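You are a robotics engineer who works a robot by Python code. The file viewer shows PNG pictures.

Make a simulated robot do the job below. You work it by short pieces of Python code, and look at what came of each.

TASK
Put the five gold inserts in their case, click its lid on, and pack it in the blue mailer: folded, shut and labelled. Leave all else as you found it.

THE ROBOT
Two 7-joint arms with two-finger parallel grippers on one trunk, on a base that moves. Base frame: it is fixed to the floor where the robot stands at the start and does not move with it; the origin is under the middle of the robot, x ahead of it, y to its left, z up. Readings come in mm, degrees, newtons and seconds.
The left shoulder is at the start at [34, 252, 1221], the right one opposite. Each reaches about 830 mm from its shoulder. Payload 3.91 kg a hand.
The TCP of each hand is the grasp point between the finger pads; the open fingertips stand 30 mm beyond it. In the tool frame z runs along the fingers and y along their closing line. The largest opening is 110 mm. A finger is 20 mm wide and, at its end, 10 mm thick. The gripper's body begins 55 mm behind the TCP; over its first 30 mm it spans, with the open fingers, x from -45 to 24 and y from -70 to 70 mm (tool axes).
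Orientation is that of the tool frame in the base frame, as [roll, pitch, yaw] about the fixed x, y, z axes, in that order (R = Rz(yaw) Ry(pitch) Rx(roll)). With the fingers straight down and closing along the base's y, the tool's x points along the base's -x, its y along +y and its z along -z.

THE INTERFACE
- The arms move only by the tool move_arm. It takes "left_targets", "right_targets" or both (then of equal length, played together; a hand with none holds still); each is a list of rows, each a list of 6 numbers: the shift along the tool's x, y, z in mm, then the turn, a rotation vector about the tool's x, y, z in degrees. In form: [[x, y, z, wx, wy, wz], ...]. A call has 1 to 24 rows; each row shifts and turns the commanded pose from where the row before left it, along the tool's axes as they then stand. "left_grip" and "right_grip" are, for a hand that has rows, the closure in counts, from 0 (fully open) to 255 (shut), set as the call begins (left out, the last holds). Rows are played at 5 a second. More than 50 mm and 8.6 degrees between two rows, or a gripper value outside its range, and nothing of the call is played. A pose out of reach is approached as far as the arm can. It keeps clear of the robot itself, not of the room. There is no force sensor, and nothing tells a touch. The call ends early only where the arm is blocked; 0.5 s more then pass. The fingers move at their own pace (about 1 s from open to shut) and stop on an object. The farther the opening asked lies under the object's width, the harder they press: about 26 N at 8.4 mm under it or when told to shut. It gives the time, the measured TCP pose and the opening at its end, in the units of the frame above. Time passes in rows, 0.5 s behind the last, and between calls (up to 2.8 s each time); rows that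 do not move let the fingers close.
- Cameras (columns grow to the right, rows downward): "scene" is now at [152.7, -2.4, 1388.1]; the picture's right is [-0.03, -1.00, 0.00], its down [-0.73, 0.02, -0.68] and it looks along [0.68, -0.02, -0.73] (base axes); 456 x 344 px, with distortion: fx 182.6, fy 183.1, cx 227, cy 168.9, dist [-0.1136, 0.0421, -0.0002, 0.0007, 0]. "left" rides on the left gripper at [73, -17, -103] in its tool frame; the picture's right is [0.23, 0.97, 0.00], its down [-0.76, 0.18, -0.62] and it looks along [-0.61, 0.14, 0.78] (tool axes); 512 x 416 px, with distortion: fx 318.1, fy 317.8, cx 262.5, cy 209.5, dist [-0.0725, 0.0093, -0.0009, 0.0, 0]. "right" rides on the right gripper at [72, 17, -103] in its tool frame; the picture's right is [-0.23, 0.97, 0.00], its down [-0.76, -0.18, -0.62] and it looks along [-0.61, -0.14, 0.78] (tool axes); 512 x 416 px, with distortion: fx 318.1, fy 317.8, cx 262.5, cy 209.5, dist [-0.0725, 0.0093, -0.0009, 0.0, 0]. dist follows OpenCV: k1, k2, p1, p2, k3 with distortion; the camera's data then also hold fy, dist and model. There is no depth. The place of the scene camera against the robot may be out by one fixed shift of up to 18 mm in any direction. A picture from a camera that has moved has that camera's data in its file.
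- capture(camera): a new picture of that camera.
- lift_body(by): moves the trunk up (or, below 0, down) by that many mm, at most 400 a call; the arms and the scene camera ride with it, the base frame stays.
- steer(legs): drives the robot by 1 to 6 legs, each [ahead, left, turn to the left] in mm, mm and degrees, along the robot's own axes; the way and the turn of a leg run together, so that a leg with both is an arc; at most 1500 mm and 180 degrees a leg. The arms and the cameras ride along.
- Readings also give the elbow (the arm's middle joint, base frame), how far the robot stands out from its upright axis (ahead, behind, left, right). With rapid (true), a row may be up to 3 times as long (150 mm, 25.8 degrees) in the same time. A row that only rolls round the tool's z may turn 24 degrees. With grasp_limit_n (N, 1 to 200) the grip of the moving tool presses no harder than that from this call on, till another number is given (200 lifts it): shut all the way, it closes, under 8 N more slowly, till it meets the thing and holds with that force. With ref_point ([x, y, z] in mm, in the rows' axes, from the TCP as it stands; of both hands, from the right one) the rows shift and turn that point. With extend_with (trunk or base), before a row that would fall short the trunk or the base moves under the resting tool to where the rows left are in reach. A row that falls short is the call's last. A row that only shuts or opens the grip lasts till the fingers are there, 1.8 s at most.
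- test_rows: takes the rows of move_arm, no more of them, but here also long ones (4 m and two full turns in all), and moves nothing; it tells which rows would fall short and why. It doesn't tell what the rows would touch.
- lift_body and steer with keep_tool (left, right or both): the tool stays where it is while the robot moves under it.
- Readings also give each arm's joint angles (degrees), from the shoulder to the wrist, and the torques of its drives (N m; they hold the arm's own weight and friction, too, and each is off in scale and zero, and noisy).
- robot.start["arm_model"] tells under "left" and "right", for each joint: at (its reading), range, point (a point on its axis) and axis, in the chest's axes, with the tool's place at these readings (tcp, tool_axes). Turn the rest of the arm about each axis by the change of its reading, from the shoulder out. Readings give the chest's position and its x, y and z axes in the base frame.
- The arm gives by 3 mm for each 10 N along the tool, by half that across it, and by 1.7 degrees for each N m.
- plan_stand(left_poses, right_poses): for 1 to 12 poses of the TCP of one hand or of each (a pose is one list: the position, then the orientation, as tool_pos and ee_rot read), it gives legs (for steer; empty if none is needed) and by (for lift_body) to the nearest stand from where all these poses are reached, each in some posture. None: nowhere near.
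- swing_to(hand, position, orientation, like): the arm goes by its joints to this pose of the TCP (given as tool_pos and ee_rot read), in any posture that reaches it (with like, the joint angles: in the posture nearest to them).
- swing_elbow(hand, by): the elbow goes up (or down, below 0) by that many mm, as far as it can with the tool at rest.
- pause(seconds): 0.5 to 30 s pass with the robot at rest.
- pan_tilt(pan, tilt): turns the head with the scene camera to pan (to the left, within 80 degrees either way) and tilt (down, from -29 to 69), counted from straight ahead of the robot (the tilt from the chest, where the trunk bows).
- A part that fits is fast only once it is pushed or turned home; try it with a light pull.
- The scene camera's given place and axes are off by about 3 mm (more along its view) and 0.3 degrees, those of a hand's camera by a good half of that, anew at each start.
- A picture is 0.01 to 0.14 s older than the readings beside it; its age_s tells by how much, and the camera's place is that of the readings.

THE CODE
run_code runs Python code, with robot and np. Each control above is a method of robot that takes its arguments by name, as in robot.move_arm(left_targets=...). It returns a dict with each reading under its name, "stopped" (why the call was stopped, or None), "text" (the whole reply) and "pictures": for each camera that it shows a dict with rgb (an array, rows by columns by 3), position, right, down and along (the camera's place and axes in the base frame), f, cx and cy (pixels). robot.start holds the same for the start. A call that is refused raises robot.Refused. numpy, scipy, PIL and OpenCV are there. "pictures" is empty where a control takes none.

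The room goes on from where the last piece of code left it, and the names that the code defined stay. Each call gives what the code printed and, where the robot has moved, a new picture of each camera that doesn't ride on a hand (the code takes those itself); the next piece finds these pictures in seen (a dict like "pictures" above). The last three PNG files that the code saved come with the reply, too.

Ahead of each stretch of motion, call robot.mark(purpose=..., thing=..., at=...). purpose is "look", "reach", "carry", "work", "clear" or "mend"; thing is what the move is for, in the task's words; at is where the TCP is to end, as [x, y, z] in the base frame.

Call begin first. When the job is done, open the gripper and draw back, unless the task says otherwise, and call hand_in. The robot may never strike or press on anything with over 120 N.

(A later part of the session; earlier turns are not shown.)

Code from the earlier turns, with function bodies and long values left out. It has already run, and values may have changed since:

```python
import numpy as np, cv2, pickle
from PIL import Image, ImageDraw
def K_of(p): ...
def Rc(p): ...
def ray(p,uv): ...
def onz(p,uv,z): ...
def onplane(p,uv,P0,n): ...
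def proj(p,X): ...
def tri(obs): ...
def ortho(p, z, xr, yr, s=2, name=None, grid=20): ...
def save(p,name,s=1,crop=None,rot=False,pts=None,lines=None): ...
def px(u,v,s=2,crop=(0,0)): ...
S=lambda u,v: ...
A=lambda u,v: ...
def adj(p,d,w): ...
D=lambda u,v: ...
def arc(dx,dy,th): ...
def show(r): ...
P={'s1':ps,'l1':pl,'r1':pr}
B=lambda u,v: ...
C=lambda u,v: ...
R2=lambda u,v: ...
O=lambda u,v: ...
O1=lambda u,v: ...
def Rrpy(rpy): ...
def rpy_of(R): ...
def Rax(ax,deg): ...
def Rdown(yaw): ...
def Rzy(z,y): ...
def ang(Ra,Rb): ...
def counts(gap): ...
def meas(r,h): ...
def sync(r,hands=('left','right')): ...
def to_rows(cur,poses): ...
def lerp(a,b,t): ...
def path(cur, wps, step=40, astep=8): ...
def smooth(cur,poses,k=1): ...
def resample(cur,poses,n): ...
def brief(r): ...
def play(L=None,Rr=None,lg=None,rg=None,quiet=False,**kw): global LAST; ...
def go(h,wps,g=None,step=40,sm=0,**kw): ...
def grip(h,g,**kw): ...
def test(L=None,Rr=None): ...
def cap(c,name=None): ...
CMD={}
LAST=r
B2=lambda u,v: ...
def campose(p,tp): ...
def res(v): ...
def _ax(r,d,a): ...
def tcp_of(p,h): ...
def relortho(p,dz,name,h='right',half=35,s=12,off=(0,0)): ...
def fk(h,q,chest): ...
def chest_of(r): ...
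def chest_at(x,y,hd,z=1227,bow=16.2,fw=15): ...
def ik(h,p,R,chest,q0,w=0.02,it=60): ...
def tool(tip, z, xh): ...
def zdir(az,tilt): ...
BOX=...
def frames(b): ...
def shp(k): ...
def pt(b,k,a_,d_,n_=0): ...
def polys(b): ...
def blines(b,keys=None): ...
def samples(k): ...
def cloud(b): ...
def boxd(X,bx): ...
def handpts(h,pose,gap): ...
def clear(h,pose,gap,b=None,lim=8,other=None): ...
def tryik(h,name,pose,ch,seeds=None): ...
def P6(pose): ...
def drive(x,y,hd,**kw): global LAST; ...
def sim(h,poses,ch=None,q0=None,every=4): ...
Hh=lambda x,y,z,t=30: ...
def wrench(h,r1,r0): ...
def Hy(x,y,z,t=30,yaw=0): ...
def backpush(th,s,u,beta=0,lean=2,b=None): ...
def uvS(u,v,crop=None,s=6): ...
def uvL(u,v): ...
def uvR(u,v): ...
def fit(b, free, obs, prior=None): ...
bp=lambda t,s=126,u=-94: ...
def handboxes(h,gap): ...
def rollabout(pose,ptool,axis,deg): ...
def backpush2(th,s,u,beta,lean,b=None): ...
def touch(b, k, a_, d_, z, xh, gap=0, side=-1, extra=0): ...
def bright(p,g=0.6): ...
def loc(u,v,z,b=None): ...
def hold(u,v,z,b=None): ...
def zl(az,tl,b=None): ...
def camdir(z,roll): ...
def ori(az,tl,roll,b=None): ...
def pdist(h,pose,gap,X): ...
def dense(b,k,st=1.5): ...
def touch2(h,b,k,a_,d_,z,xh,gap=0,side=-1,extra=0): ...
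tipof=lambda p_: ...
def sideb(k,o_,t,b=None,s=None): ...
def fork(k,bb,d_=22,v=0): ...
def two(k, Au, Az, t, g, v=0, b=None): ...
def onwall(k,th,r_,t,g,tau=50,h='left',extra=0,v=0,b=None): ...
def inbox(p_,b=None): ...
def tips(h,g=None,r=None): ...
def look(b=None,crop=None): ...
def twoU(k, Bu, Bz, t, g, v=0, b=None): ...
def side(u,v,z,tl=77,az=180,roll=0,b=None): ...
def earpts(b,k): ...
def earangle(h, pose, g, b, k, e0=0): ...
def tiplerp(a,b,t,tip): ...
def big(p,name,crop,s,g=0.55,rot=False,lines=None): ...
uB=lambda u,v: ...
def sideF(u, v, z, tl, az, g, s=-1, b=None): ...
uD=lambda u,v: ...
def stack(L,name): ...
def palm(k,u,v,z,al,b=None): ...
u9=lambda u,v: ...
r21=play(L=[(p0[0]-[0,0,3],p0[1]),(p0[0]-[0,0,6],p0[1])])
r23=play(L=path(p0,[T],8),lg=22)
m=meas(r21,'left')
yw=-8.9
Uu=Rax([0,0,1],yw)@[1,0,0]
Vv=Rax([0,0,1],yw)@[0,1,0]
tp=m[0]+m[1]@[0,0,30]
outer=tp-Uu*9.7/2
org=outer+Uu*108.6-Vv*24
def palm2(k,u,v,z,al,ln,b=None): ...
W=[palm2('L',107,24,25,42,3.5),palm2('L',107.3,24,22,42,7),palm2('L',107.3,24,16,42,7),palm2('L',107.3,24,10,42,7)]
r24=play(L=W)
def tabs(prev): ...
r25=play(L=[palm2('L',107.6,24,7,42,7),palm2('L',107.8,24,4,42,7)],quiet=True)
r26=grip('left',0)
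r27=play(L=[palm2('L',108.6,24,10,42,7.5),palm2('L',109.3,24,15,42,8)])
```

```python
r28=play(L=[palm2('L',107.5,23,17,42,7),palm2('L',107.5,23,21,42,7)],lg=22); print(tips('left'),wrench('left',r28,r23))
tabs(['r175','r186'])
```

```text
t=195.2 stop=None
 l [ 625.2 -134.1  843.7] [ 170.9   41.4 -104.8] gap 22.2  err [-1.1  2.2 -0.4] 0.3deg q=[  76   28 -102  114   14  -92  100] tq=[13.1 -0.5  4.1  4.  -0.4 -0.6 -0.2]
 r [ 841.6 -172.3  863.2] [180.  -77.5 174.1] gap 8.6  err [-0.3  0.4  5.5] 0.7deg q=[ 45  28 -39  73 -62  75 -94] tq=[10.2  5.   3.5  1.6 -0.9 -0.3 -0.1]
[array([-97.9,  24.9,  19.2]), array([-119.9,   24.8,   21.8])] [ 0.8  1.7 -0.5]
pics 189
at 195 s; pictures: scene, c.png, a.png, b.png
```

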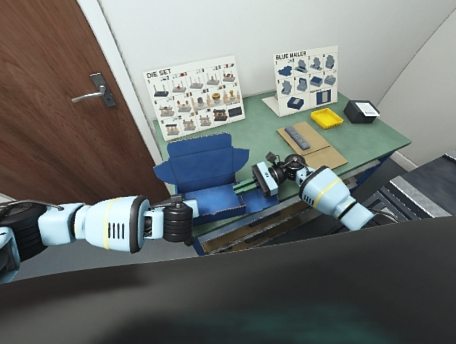

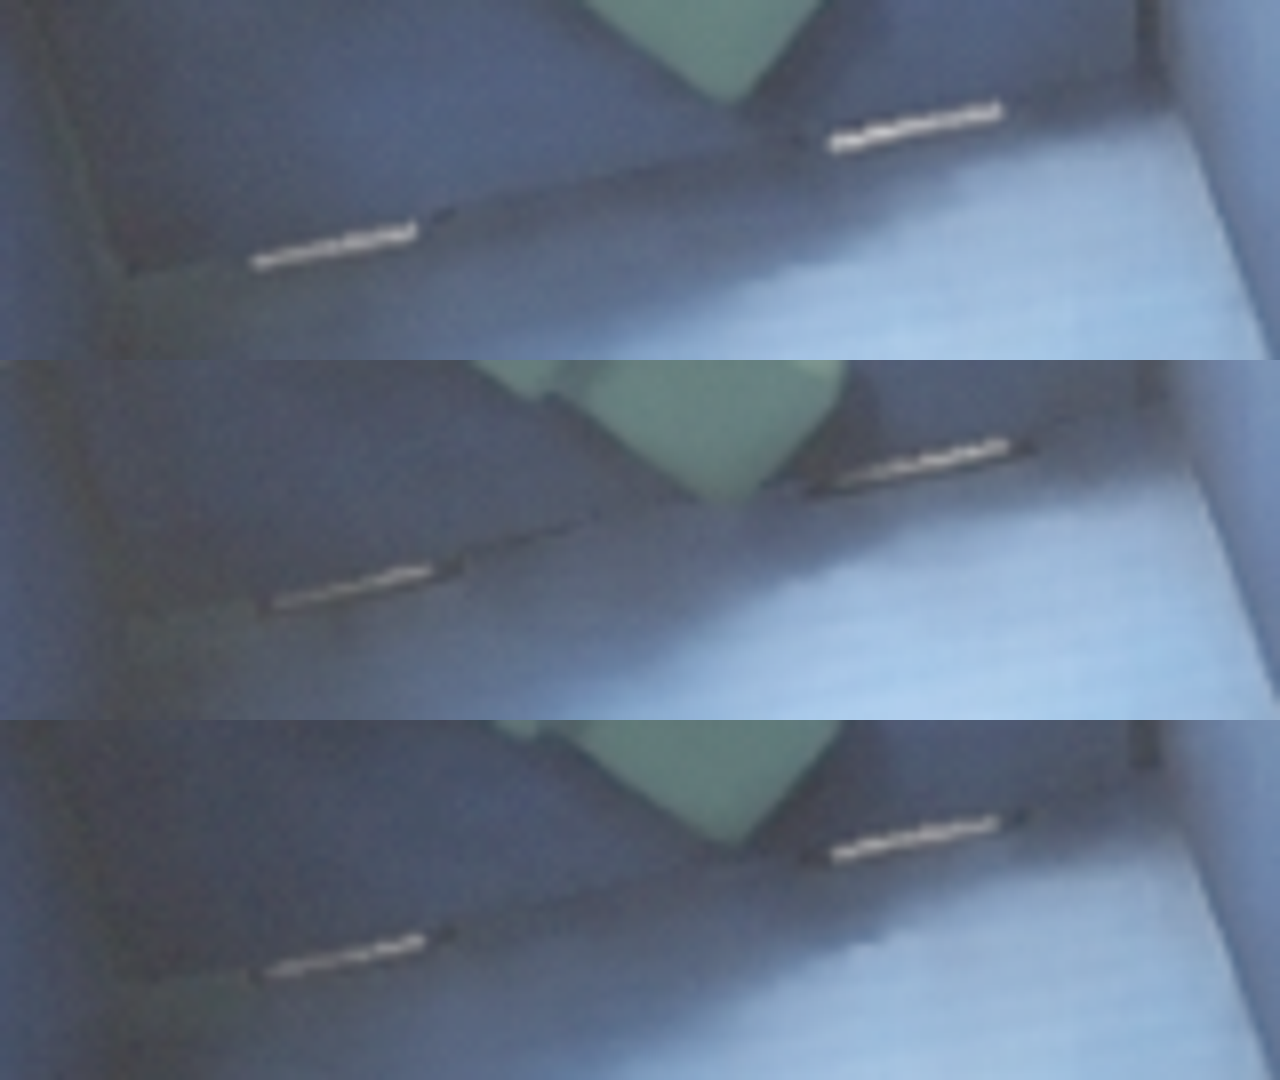

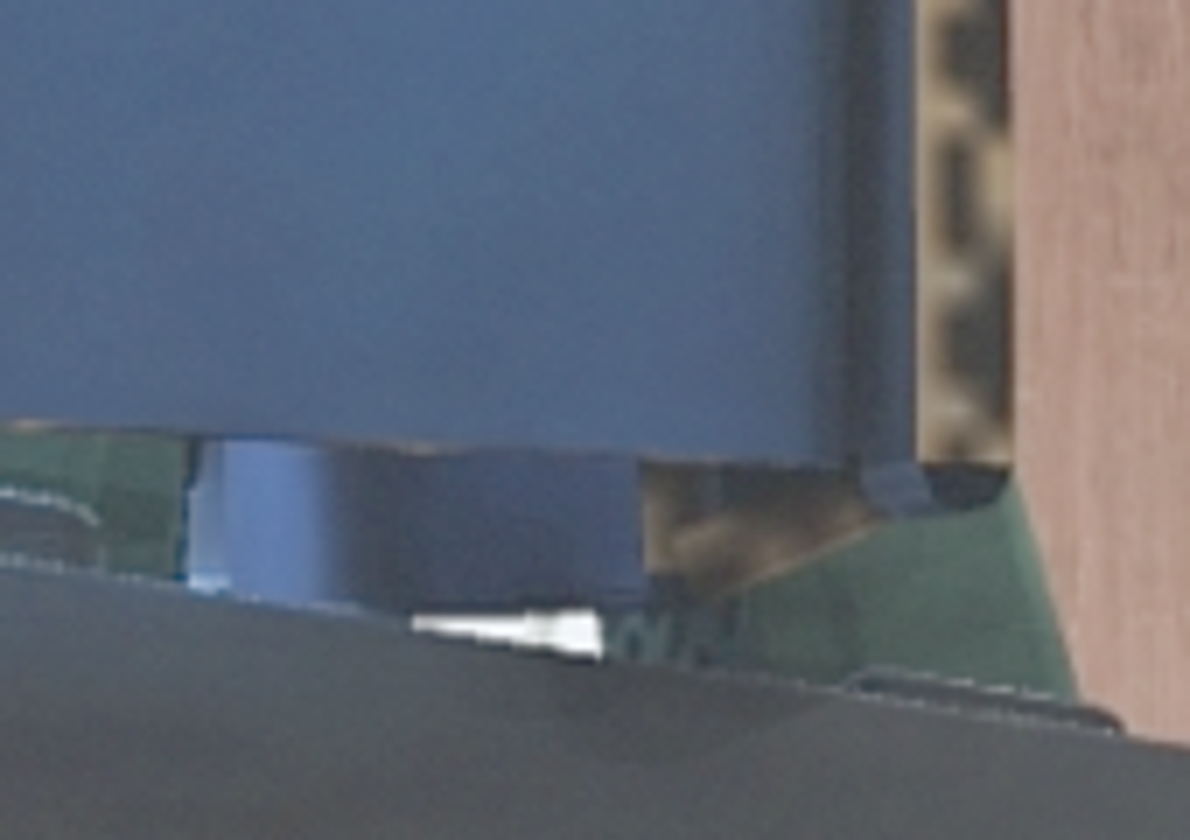

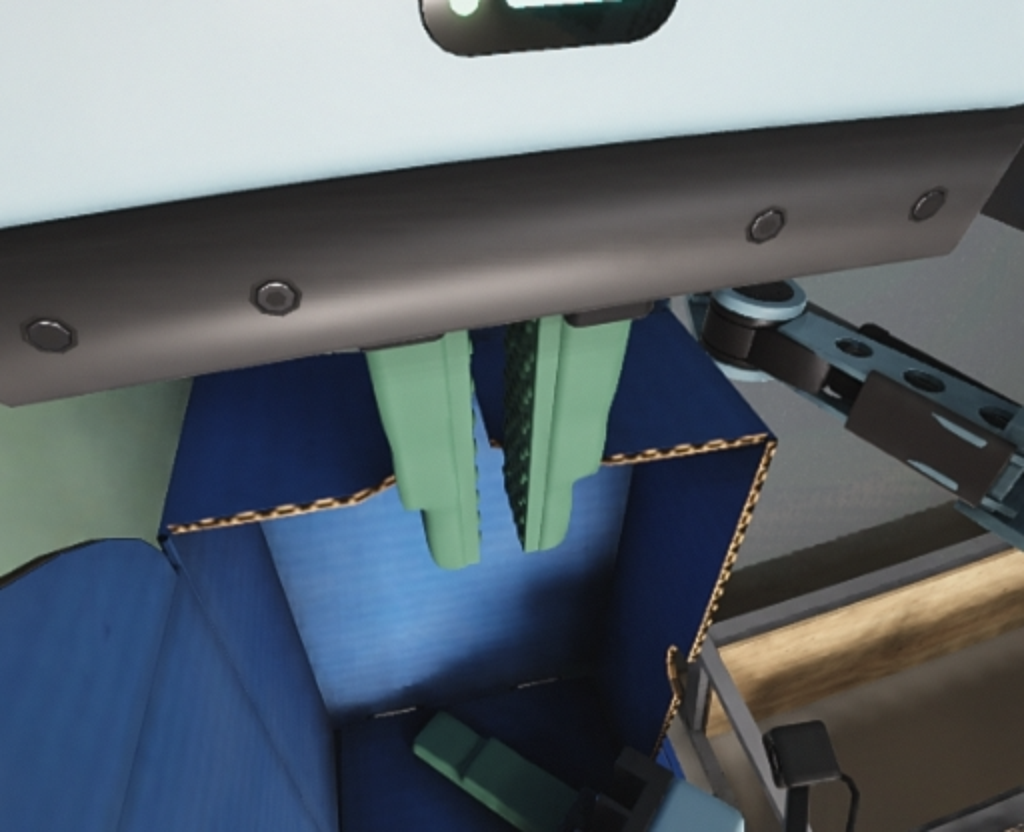

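```python
r29=grip('left',32); print(tips('left'))
tabs(['r175','r189'])
```

```text
t=195.7 stop=None
 l [ 625.9 -134.5  842.4] [ 170.2   41.3 -105.3] gap 32.6  err [-0.4  1.8 -1.7] 0.5deg q=[  76   28 -102  114   14  -93   99] tq=[12.8 -1.1  4.3  4.2 -0.4 -0.3 -0. ]
 r [ 841.6 -172.2  863.1] [179.9 -77.5 174.1] gap 8.6  err [-0.3  0.5  5.4] 0.6deg q=[ 45  28 -39  73 -62  75 -94] tq=[ 9.8  5.   3.4  1.9 -1.  -0.3 -0.1]
[array([-92.2,  24.6,  17.1]), array([-124.5,   24.5,   21.3])]
pics 192
at 196 s; pictures: scene, c.png, a.png, b.png
```

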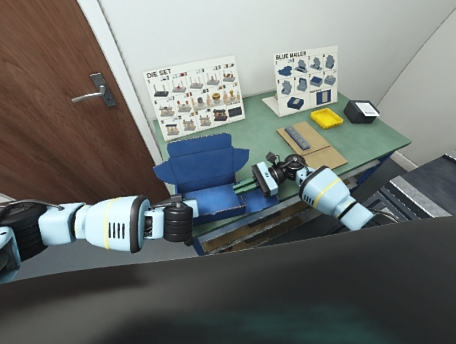

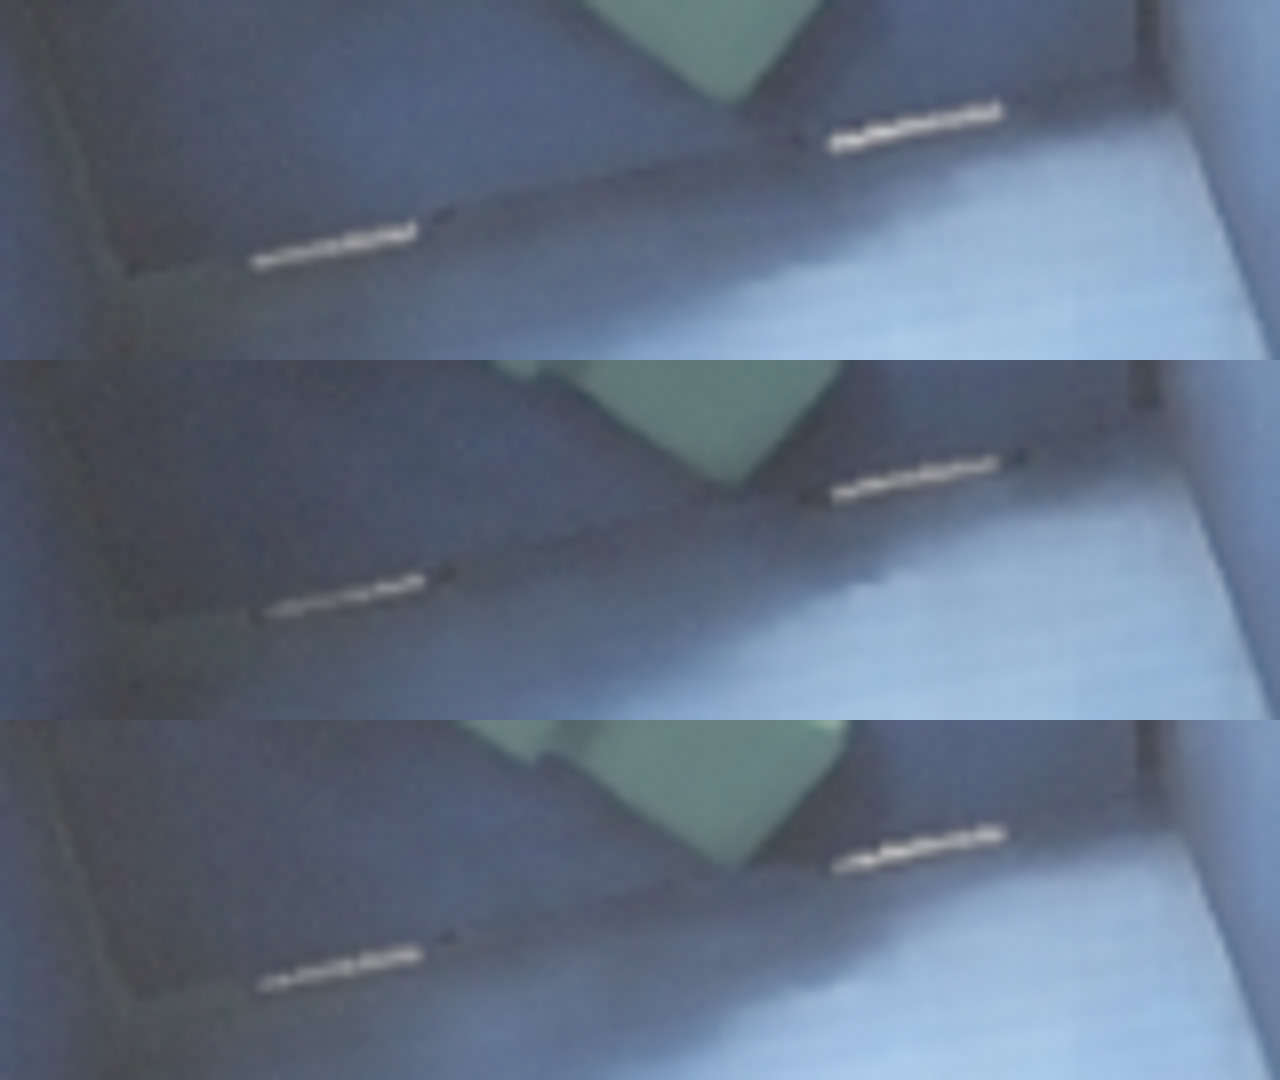

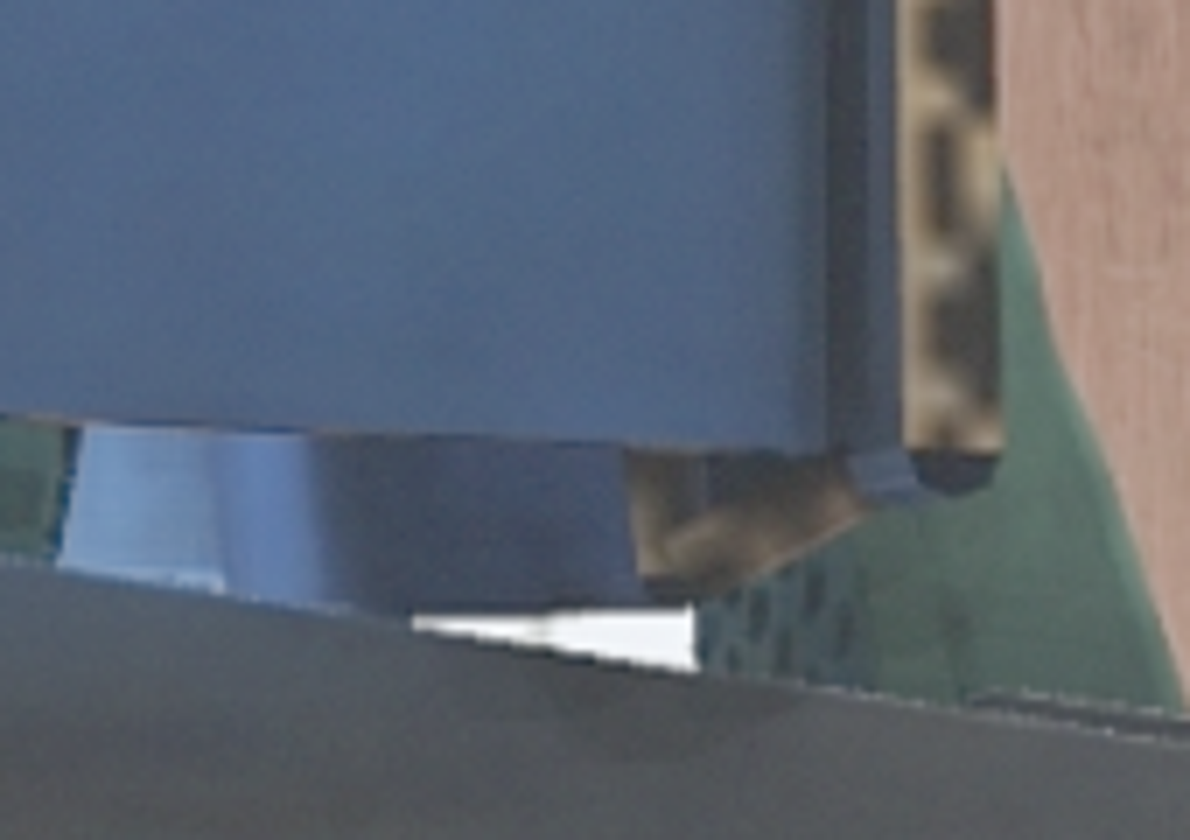

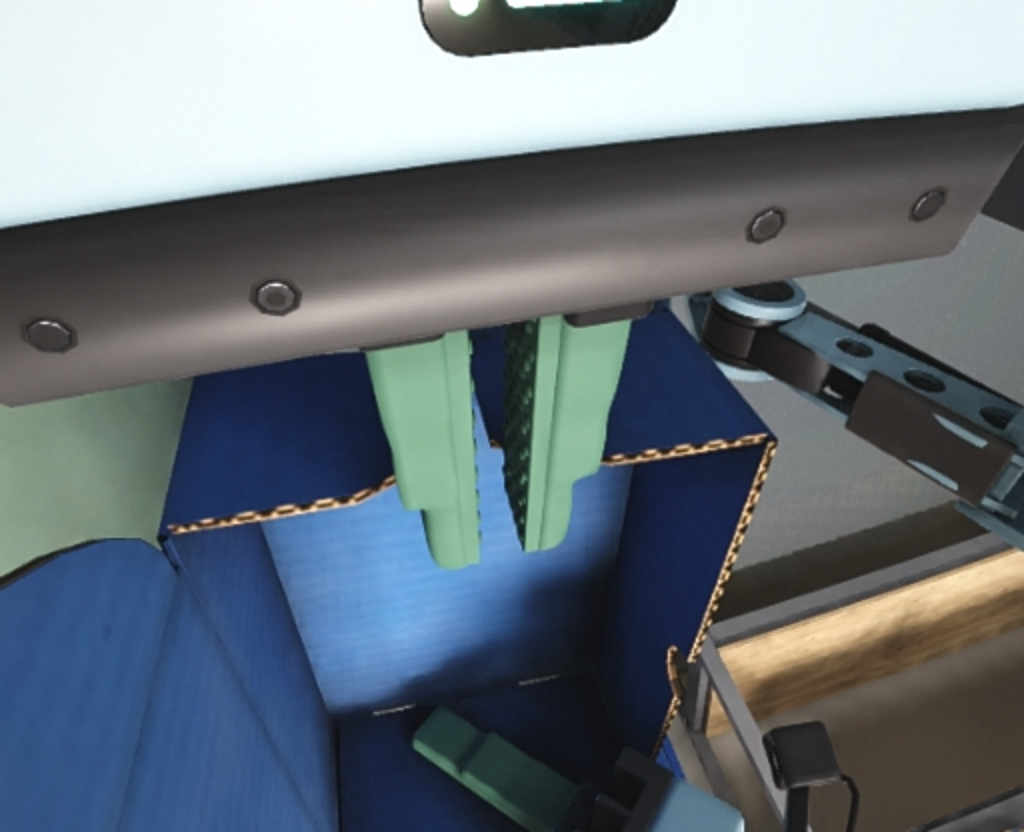

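```python
robot.mark(purpose='work',thing='left inner wall of the blue mailer',at=[float(x) for x in palm2('L',107.3,23,5,42,7)[0]])
r30=play(L=[CMD['left']],lg=0,grasp_limit_n=5); print(tips('left'))
cap('right','rB')
r31=play(L=[palm2('L',107.5,23,15,42,7),palm2('L',107.8,23,9,42,7),palm2('L',108,23,4,42,7)]); print(tips('left'),wrench('left',r31,r23))
tabs(['r183','rB'])
```

```text
t=197.5 stop=None
 l [ 625.6 -136.2  843.4] [ 171.2   41.4 -105.1] gap 13.9  err [-0.7  0.1 -0.7] 0.6deg q=[  76   28 -102  114   14  -92  100] tq=[13.3  0.7  4.   2.7 -0.6 -0.6 -0.1]
 r [ 841.6 -172.2  863. ] [180.  -77.5 174.1] gap 8.5  err [-0.3  0.5  5.3] 0.7deg q=[ 45  28 -39  73 -62  75 -94] tq=[ 9.5  5.6  3.2  2.  -1.1 -0.3 -0.1]
[array([-101. ,   22.8,   19.4]), array([-114.8,   22.9,   21. ])]
t=198.4 stop=None
 l [ 625.4 -137.6  838.5] [ 171.7   40.6 -104.6] gap 14.5  err [-0.4 -1.4 11.4] 1.3deg q=[  76   28 -102  113   15  -91  100] tq=[ 0.9  0.3 -3.8 -0.8  2.1  1.1 -0.3]
 r [ 842.8 -172.6  862.1] [179.4 -77.6 174.3] gap 8.4  err [0.9 0.1 4.4] 0.6deg q=[ 45  28 -39  72 -62  75 -94] tq=[ 8.   5.5  2.5  2.4 -1.1  0.2 -0.1]
[array([-100.7,   21.1,   14.2]), array([-115.1,   21.1,   15.8])] [-2.6 -4.5 28.7]
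pics 196
at 198 s; pictures: scene, c.png, a.png, b.png
```

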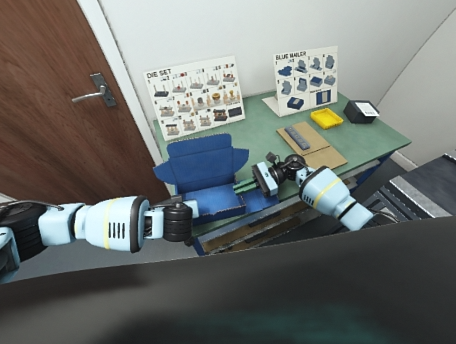

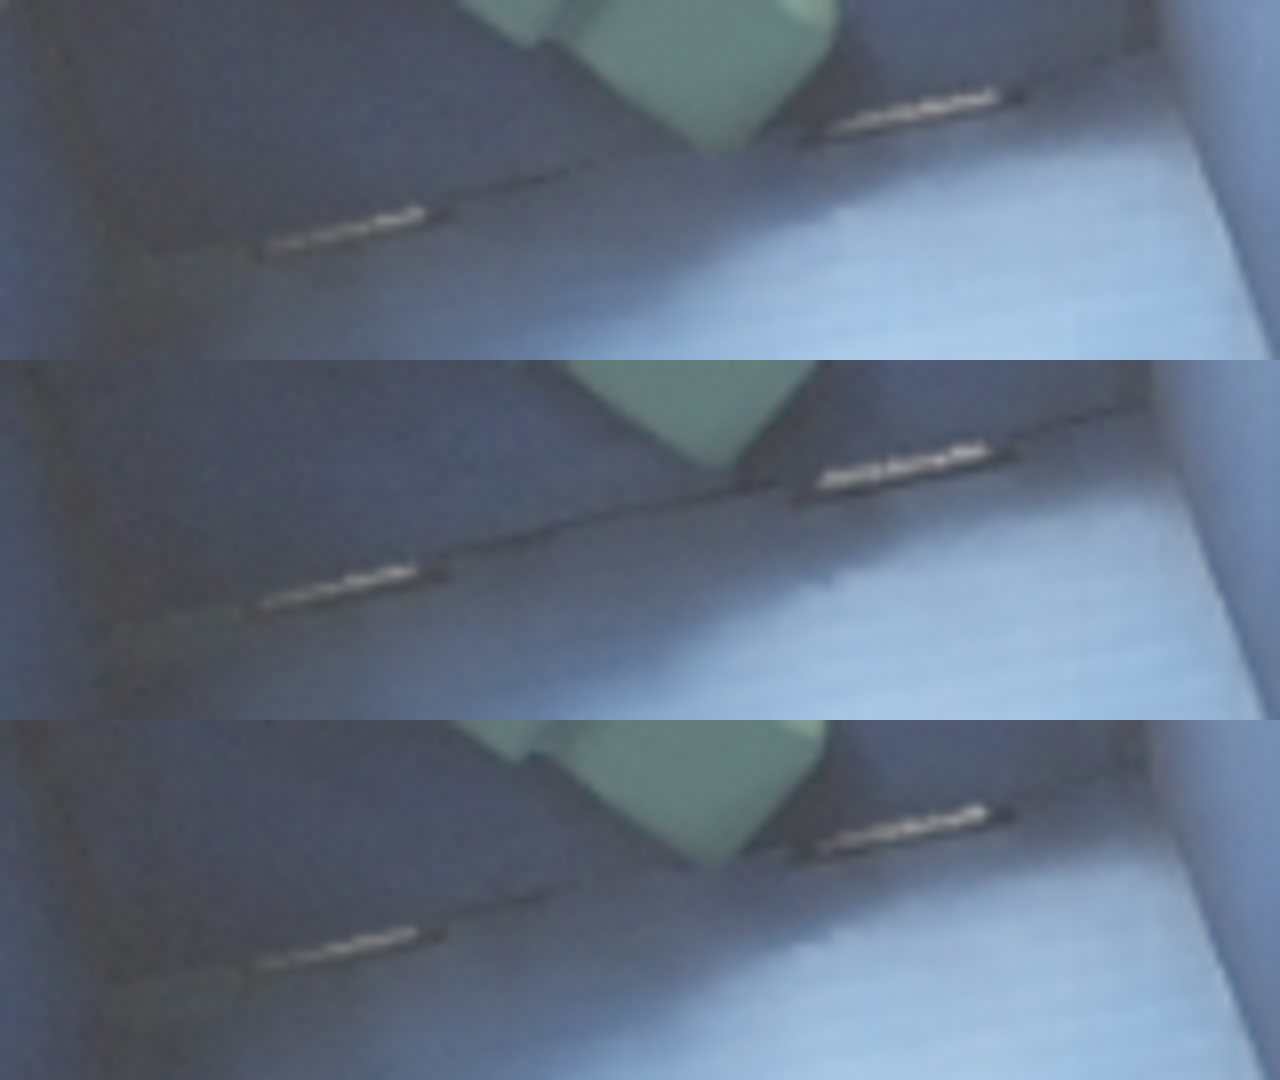

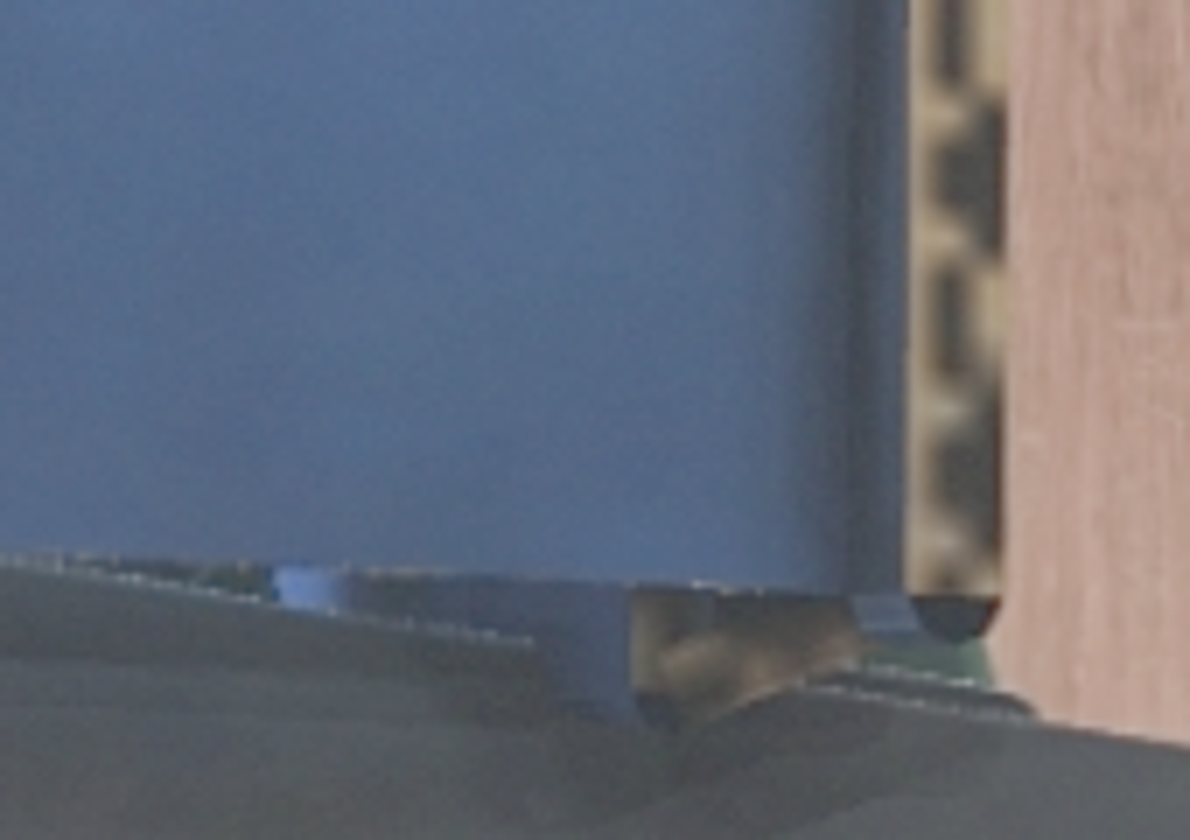

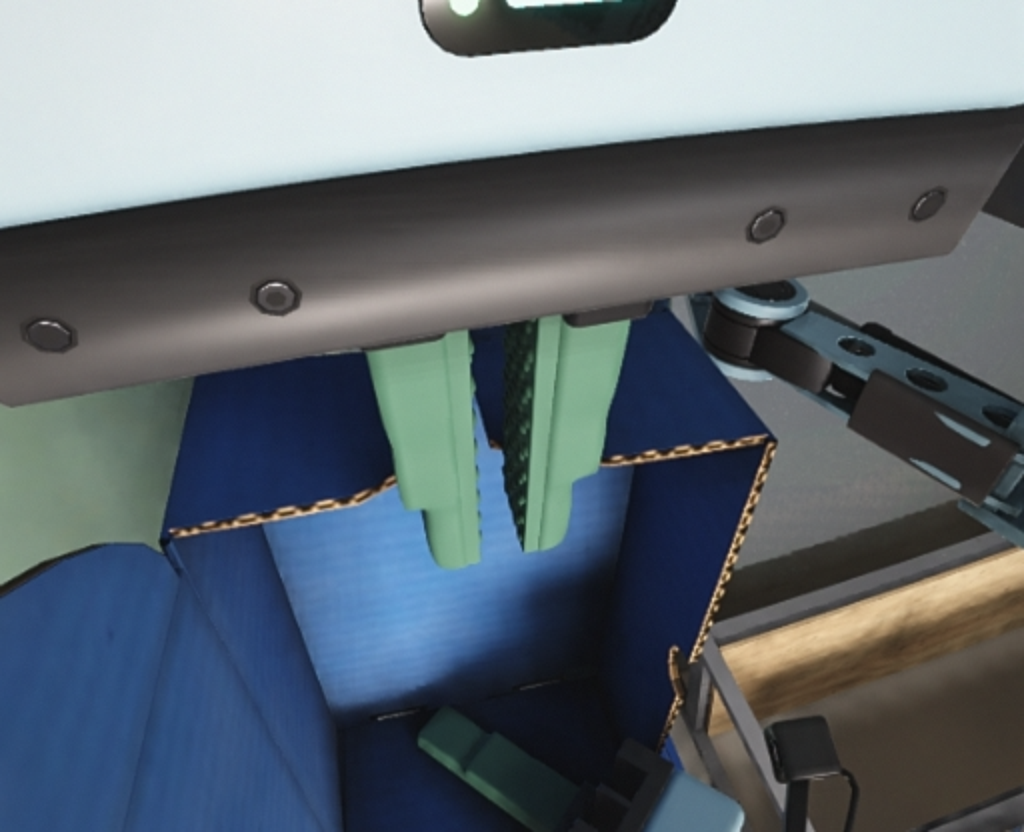

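```python
r32=play(L=[palm2('L',108,23.5,1,42.5,7),palm2('L',108,24,-2,43,7)]); print(tips('left'),wrench('left',r32,r23))
tabs(['rB','r196'])
```

```text
t=199.1 stop=None
 l [ 625.3 -138.4  837.5] [ 171.8   40.3 -104.4] gap 14.6  err [-0.6 -2.8 16.7] 2.5deg q=[  76   28 -102  113   15  -91  100] tq=[-2.1  0.1 -6.6 -1.7  2.3  1.8 -0.1]
 r [ 842.7 -172.7  862.1] [179.3 -77.5 174.4] gap 8.4  err [ 0.8 -0.   4.4] 0.5deg q=[ 45  28 -39  73 -62  74 -94] tq=[ 7.8  5.7  2.4  2.5 -1.1  0.4 -0.1]
[array([-100.6,   20.2,   13.1]), array([-115.1,   20.2,   14.6])] [-5.5 -7.1 36.3]
pics 199
at 199 s; pictures: scene, c.png, a.png, b.png
```

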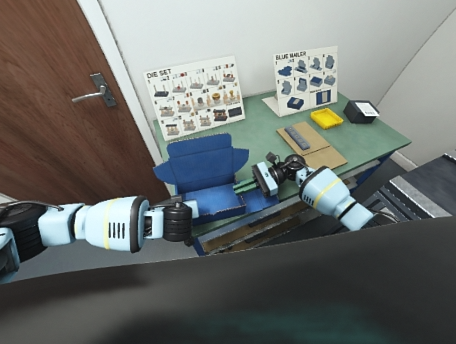

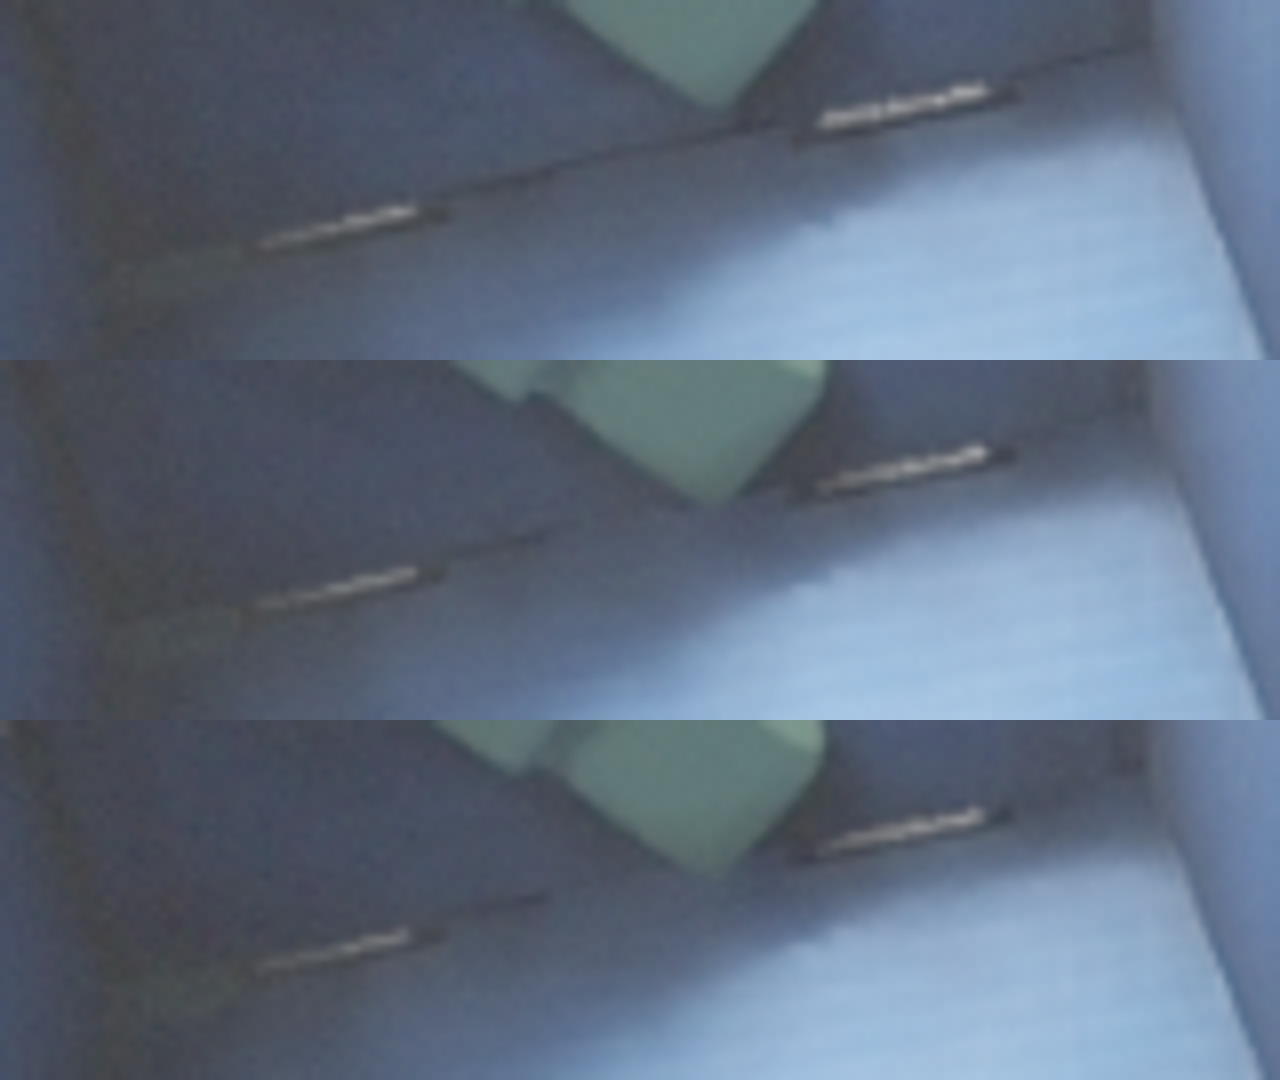

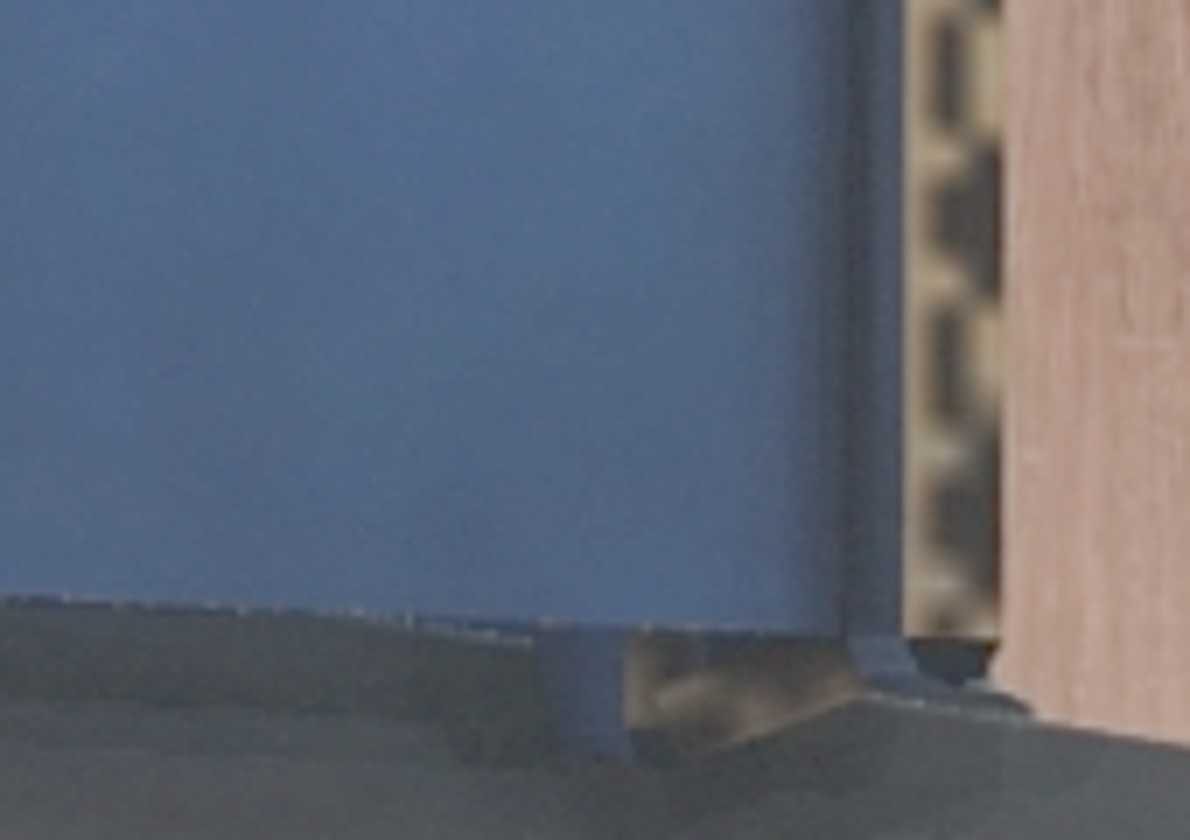

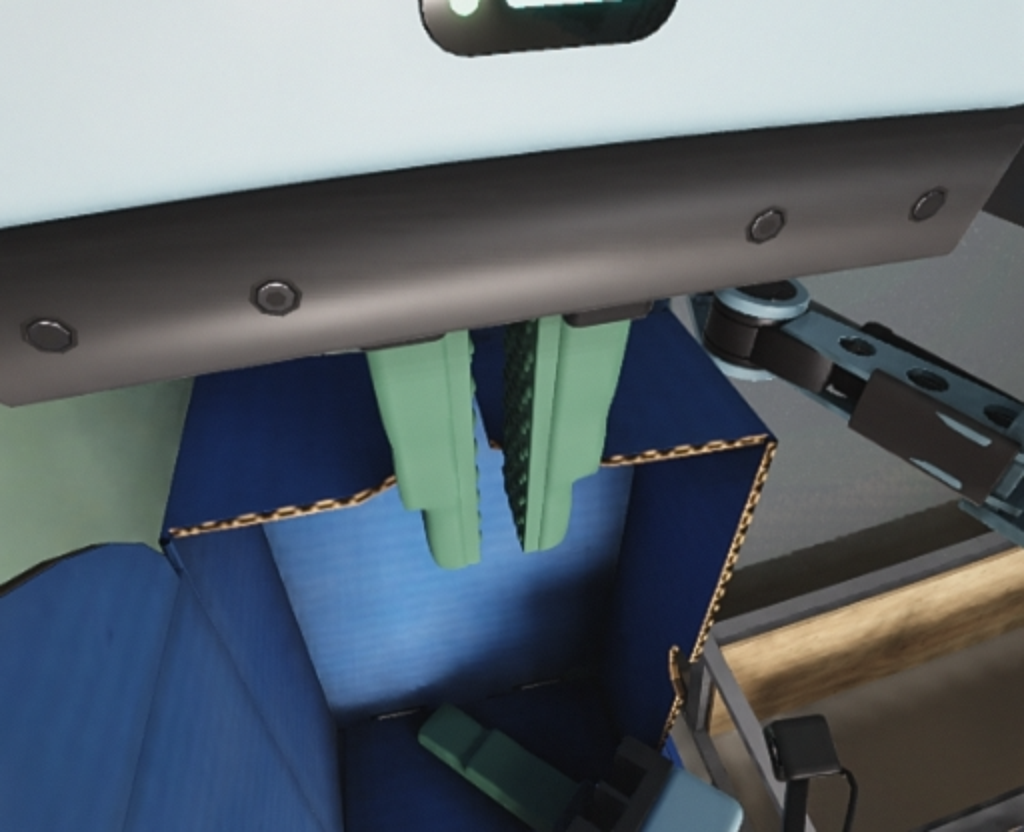

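```python
names=['l175','l178','lA','l183','l189','l192','l196','l199']
I=Image.new('RGB',(1600,4*380))
for i,n in enumerate(names):
    p=P[n]; c=(275,215,355,290)
    a=(255*np.clip(p['rgb']/140.,0,1)**.6).astype(np.uint8)
    y0={'l175':215,'l178':243,'lA':247,'l183':247,'l189':228,'l192':227,'l196':247,'l199':252}[n]
    im=Image.fromarray(a).crop((275,y0,355,y0+38)).resize((800,380),Image.BICUBIC); d=ImageDraw.Draw(im); d.text((5,5),n+' y0=%d'%y0,fill=(255,255,0))
    I.paste(im,((i%2)*800,(i//2)*380))
I.save('a.png')
for n in names: print(n,inbox(P[n]['position']))
```

```text
l175 [ -85.  -119.1   72.9]
l178 [ -85.2 -118.6   66.4]
lA [ -86.2 -118.8   65.4]
l183 [ -84.6 -119.1   66.7]
l189 [ -86.  -119.9   68.8]
l192 [ -85.8 -119.1   68.4]
l196 [ -84.2 -120.3   66.9]
l199 [ -86.1 -121.3   66.1]
at 199 s; pictures: a.png
```

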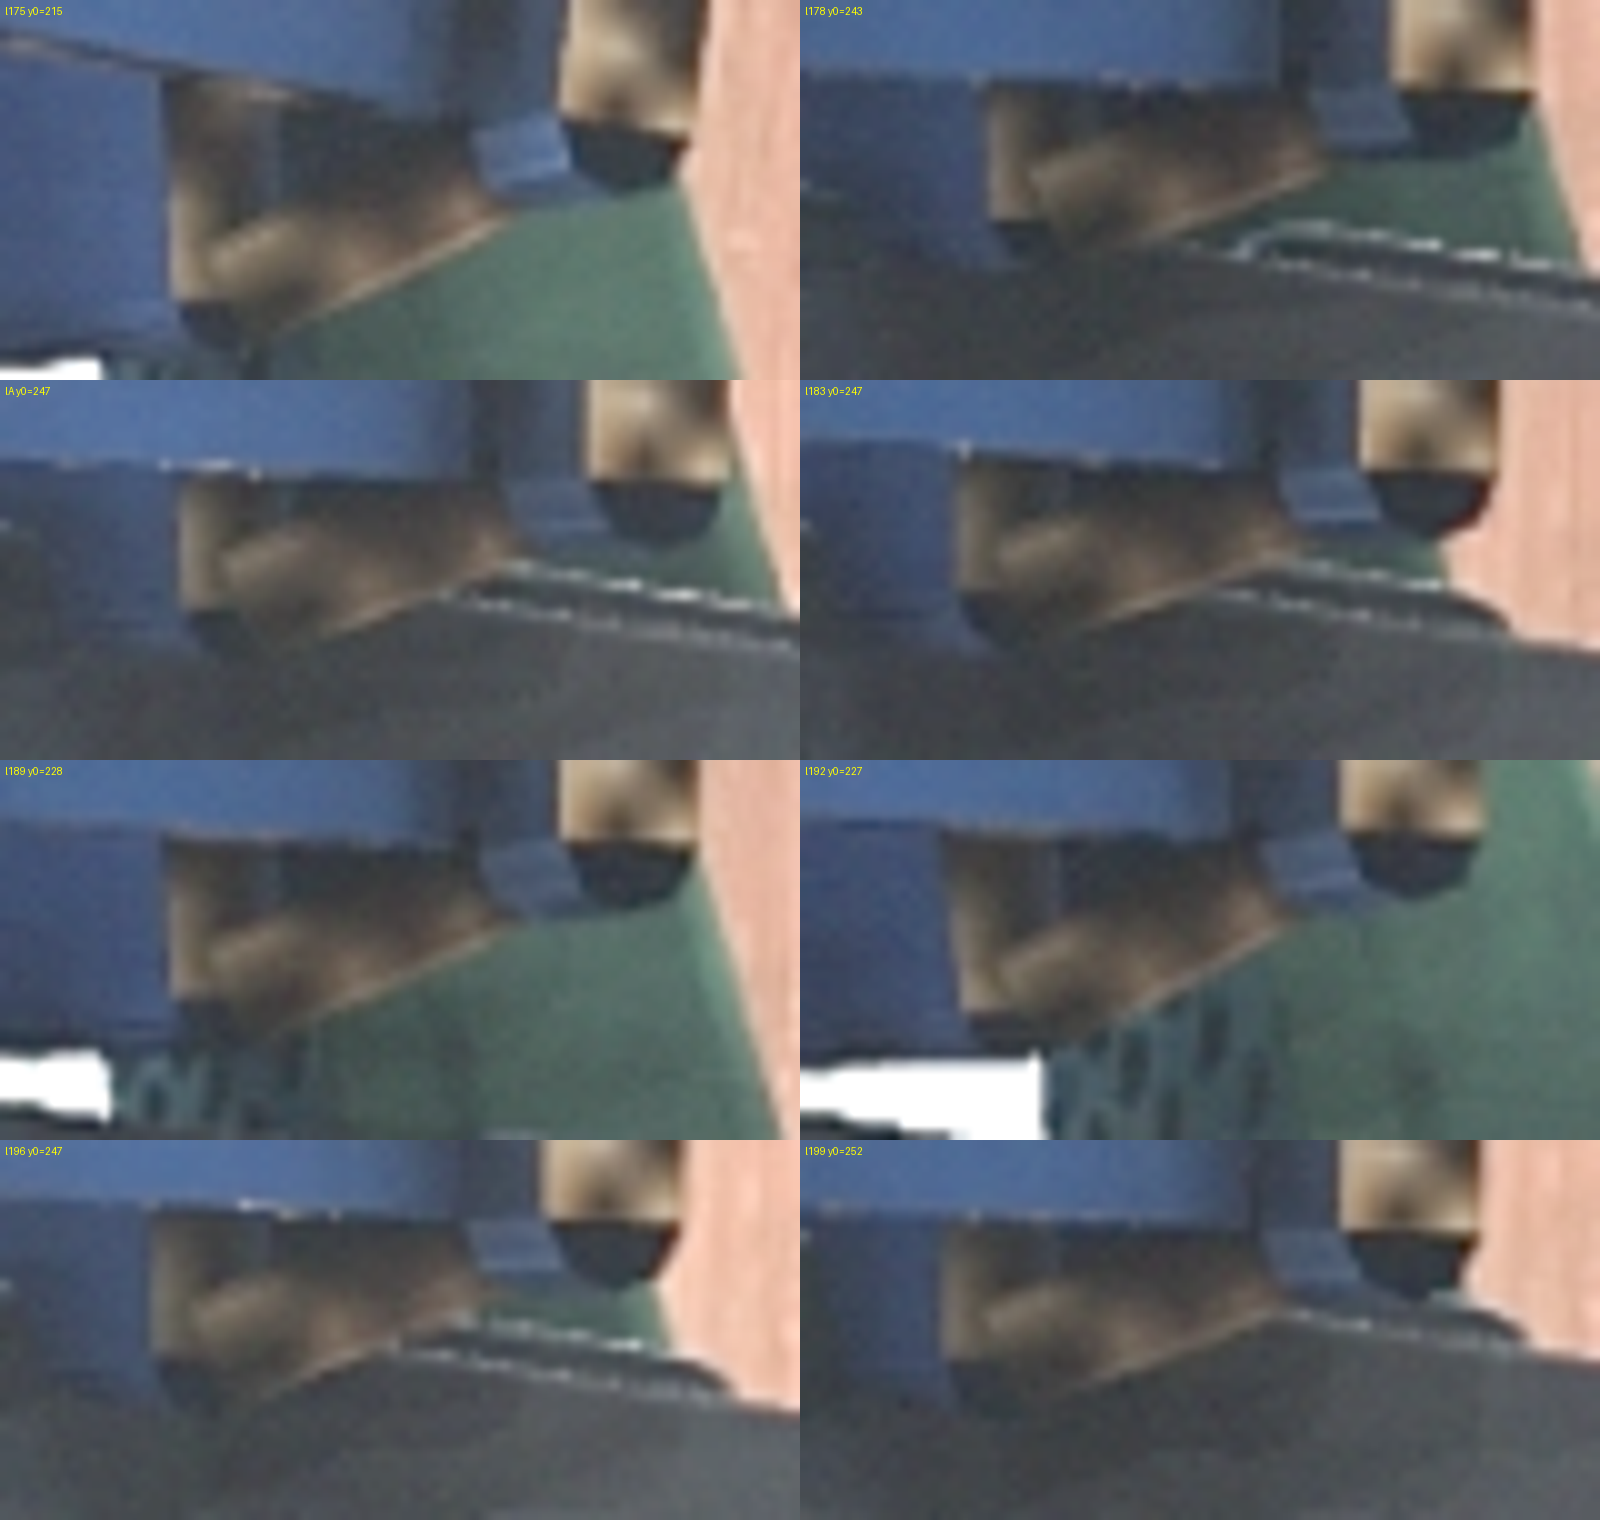

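```python
robot.mark(purpose='work',thing='left inner wall of the blue mailer',at=[float(x) for x in palm2('L',107.8,22,21,42,8.5)[0]])
play(L=[palm2('L',107.8,22,10,42,7.5),palm2('L',107.8,22,21,42,8.5)],quiet=True); print(tips('left'),LAST['left_finger_gap']); cap('right','rC')
r33=play(L=[CMD['left']],lg=0,grasp_limit_n=200); print(tips('left'),wrench('left',r33,r23))
tabs(['r199','rC'])
```

```text
[array([-102. ,   19.5,   19.8]), array([-117.1,   19.6,   22. ])] 15.2
t=201.0 stop=None
 l [ 624.9 -138.6  845.1] [ 171.1   41.2 -105.1] gap 12.7  err [-1.5 -1.3  1.1] 1.9deg q=[  76   28 -102  115   14  -93   99] tq=[13.  -2.   4.1  2.8 -0.4 -0.5 -0.5]
 r [ 842.5 -172.1  862.5] [179.5 -77.4 174.5] gap 8.6  err [0.6 0.6 4.8] 0.6deg q=[ 45  28 -39  73 -63  74 -94] tq=[ 9.7  4.9  3.3  2.1 -0.9 -0.1 -0.1]
[array([-102. ,   20.3,   21.1]), array([-114.6,   20.3,   22.5])] [ 0.3 -0.1  1.7]
pics 203
at 201 s; pictures: scene, c.png, a.png, b.png
```

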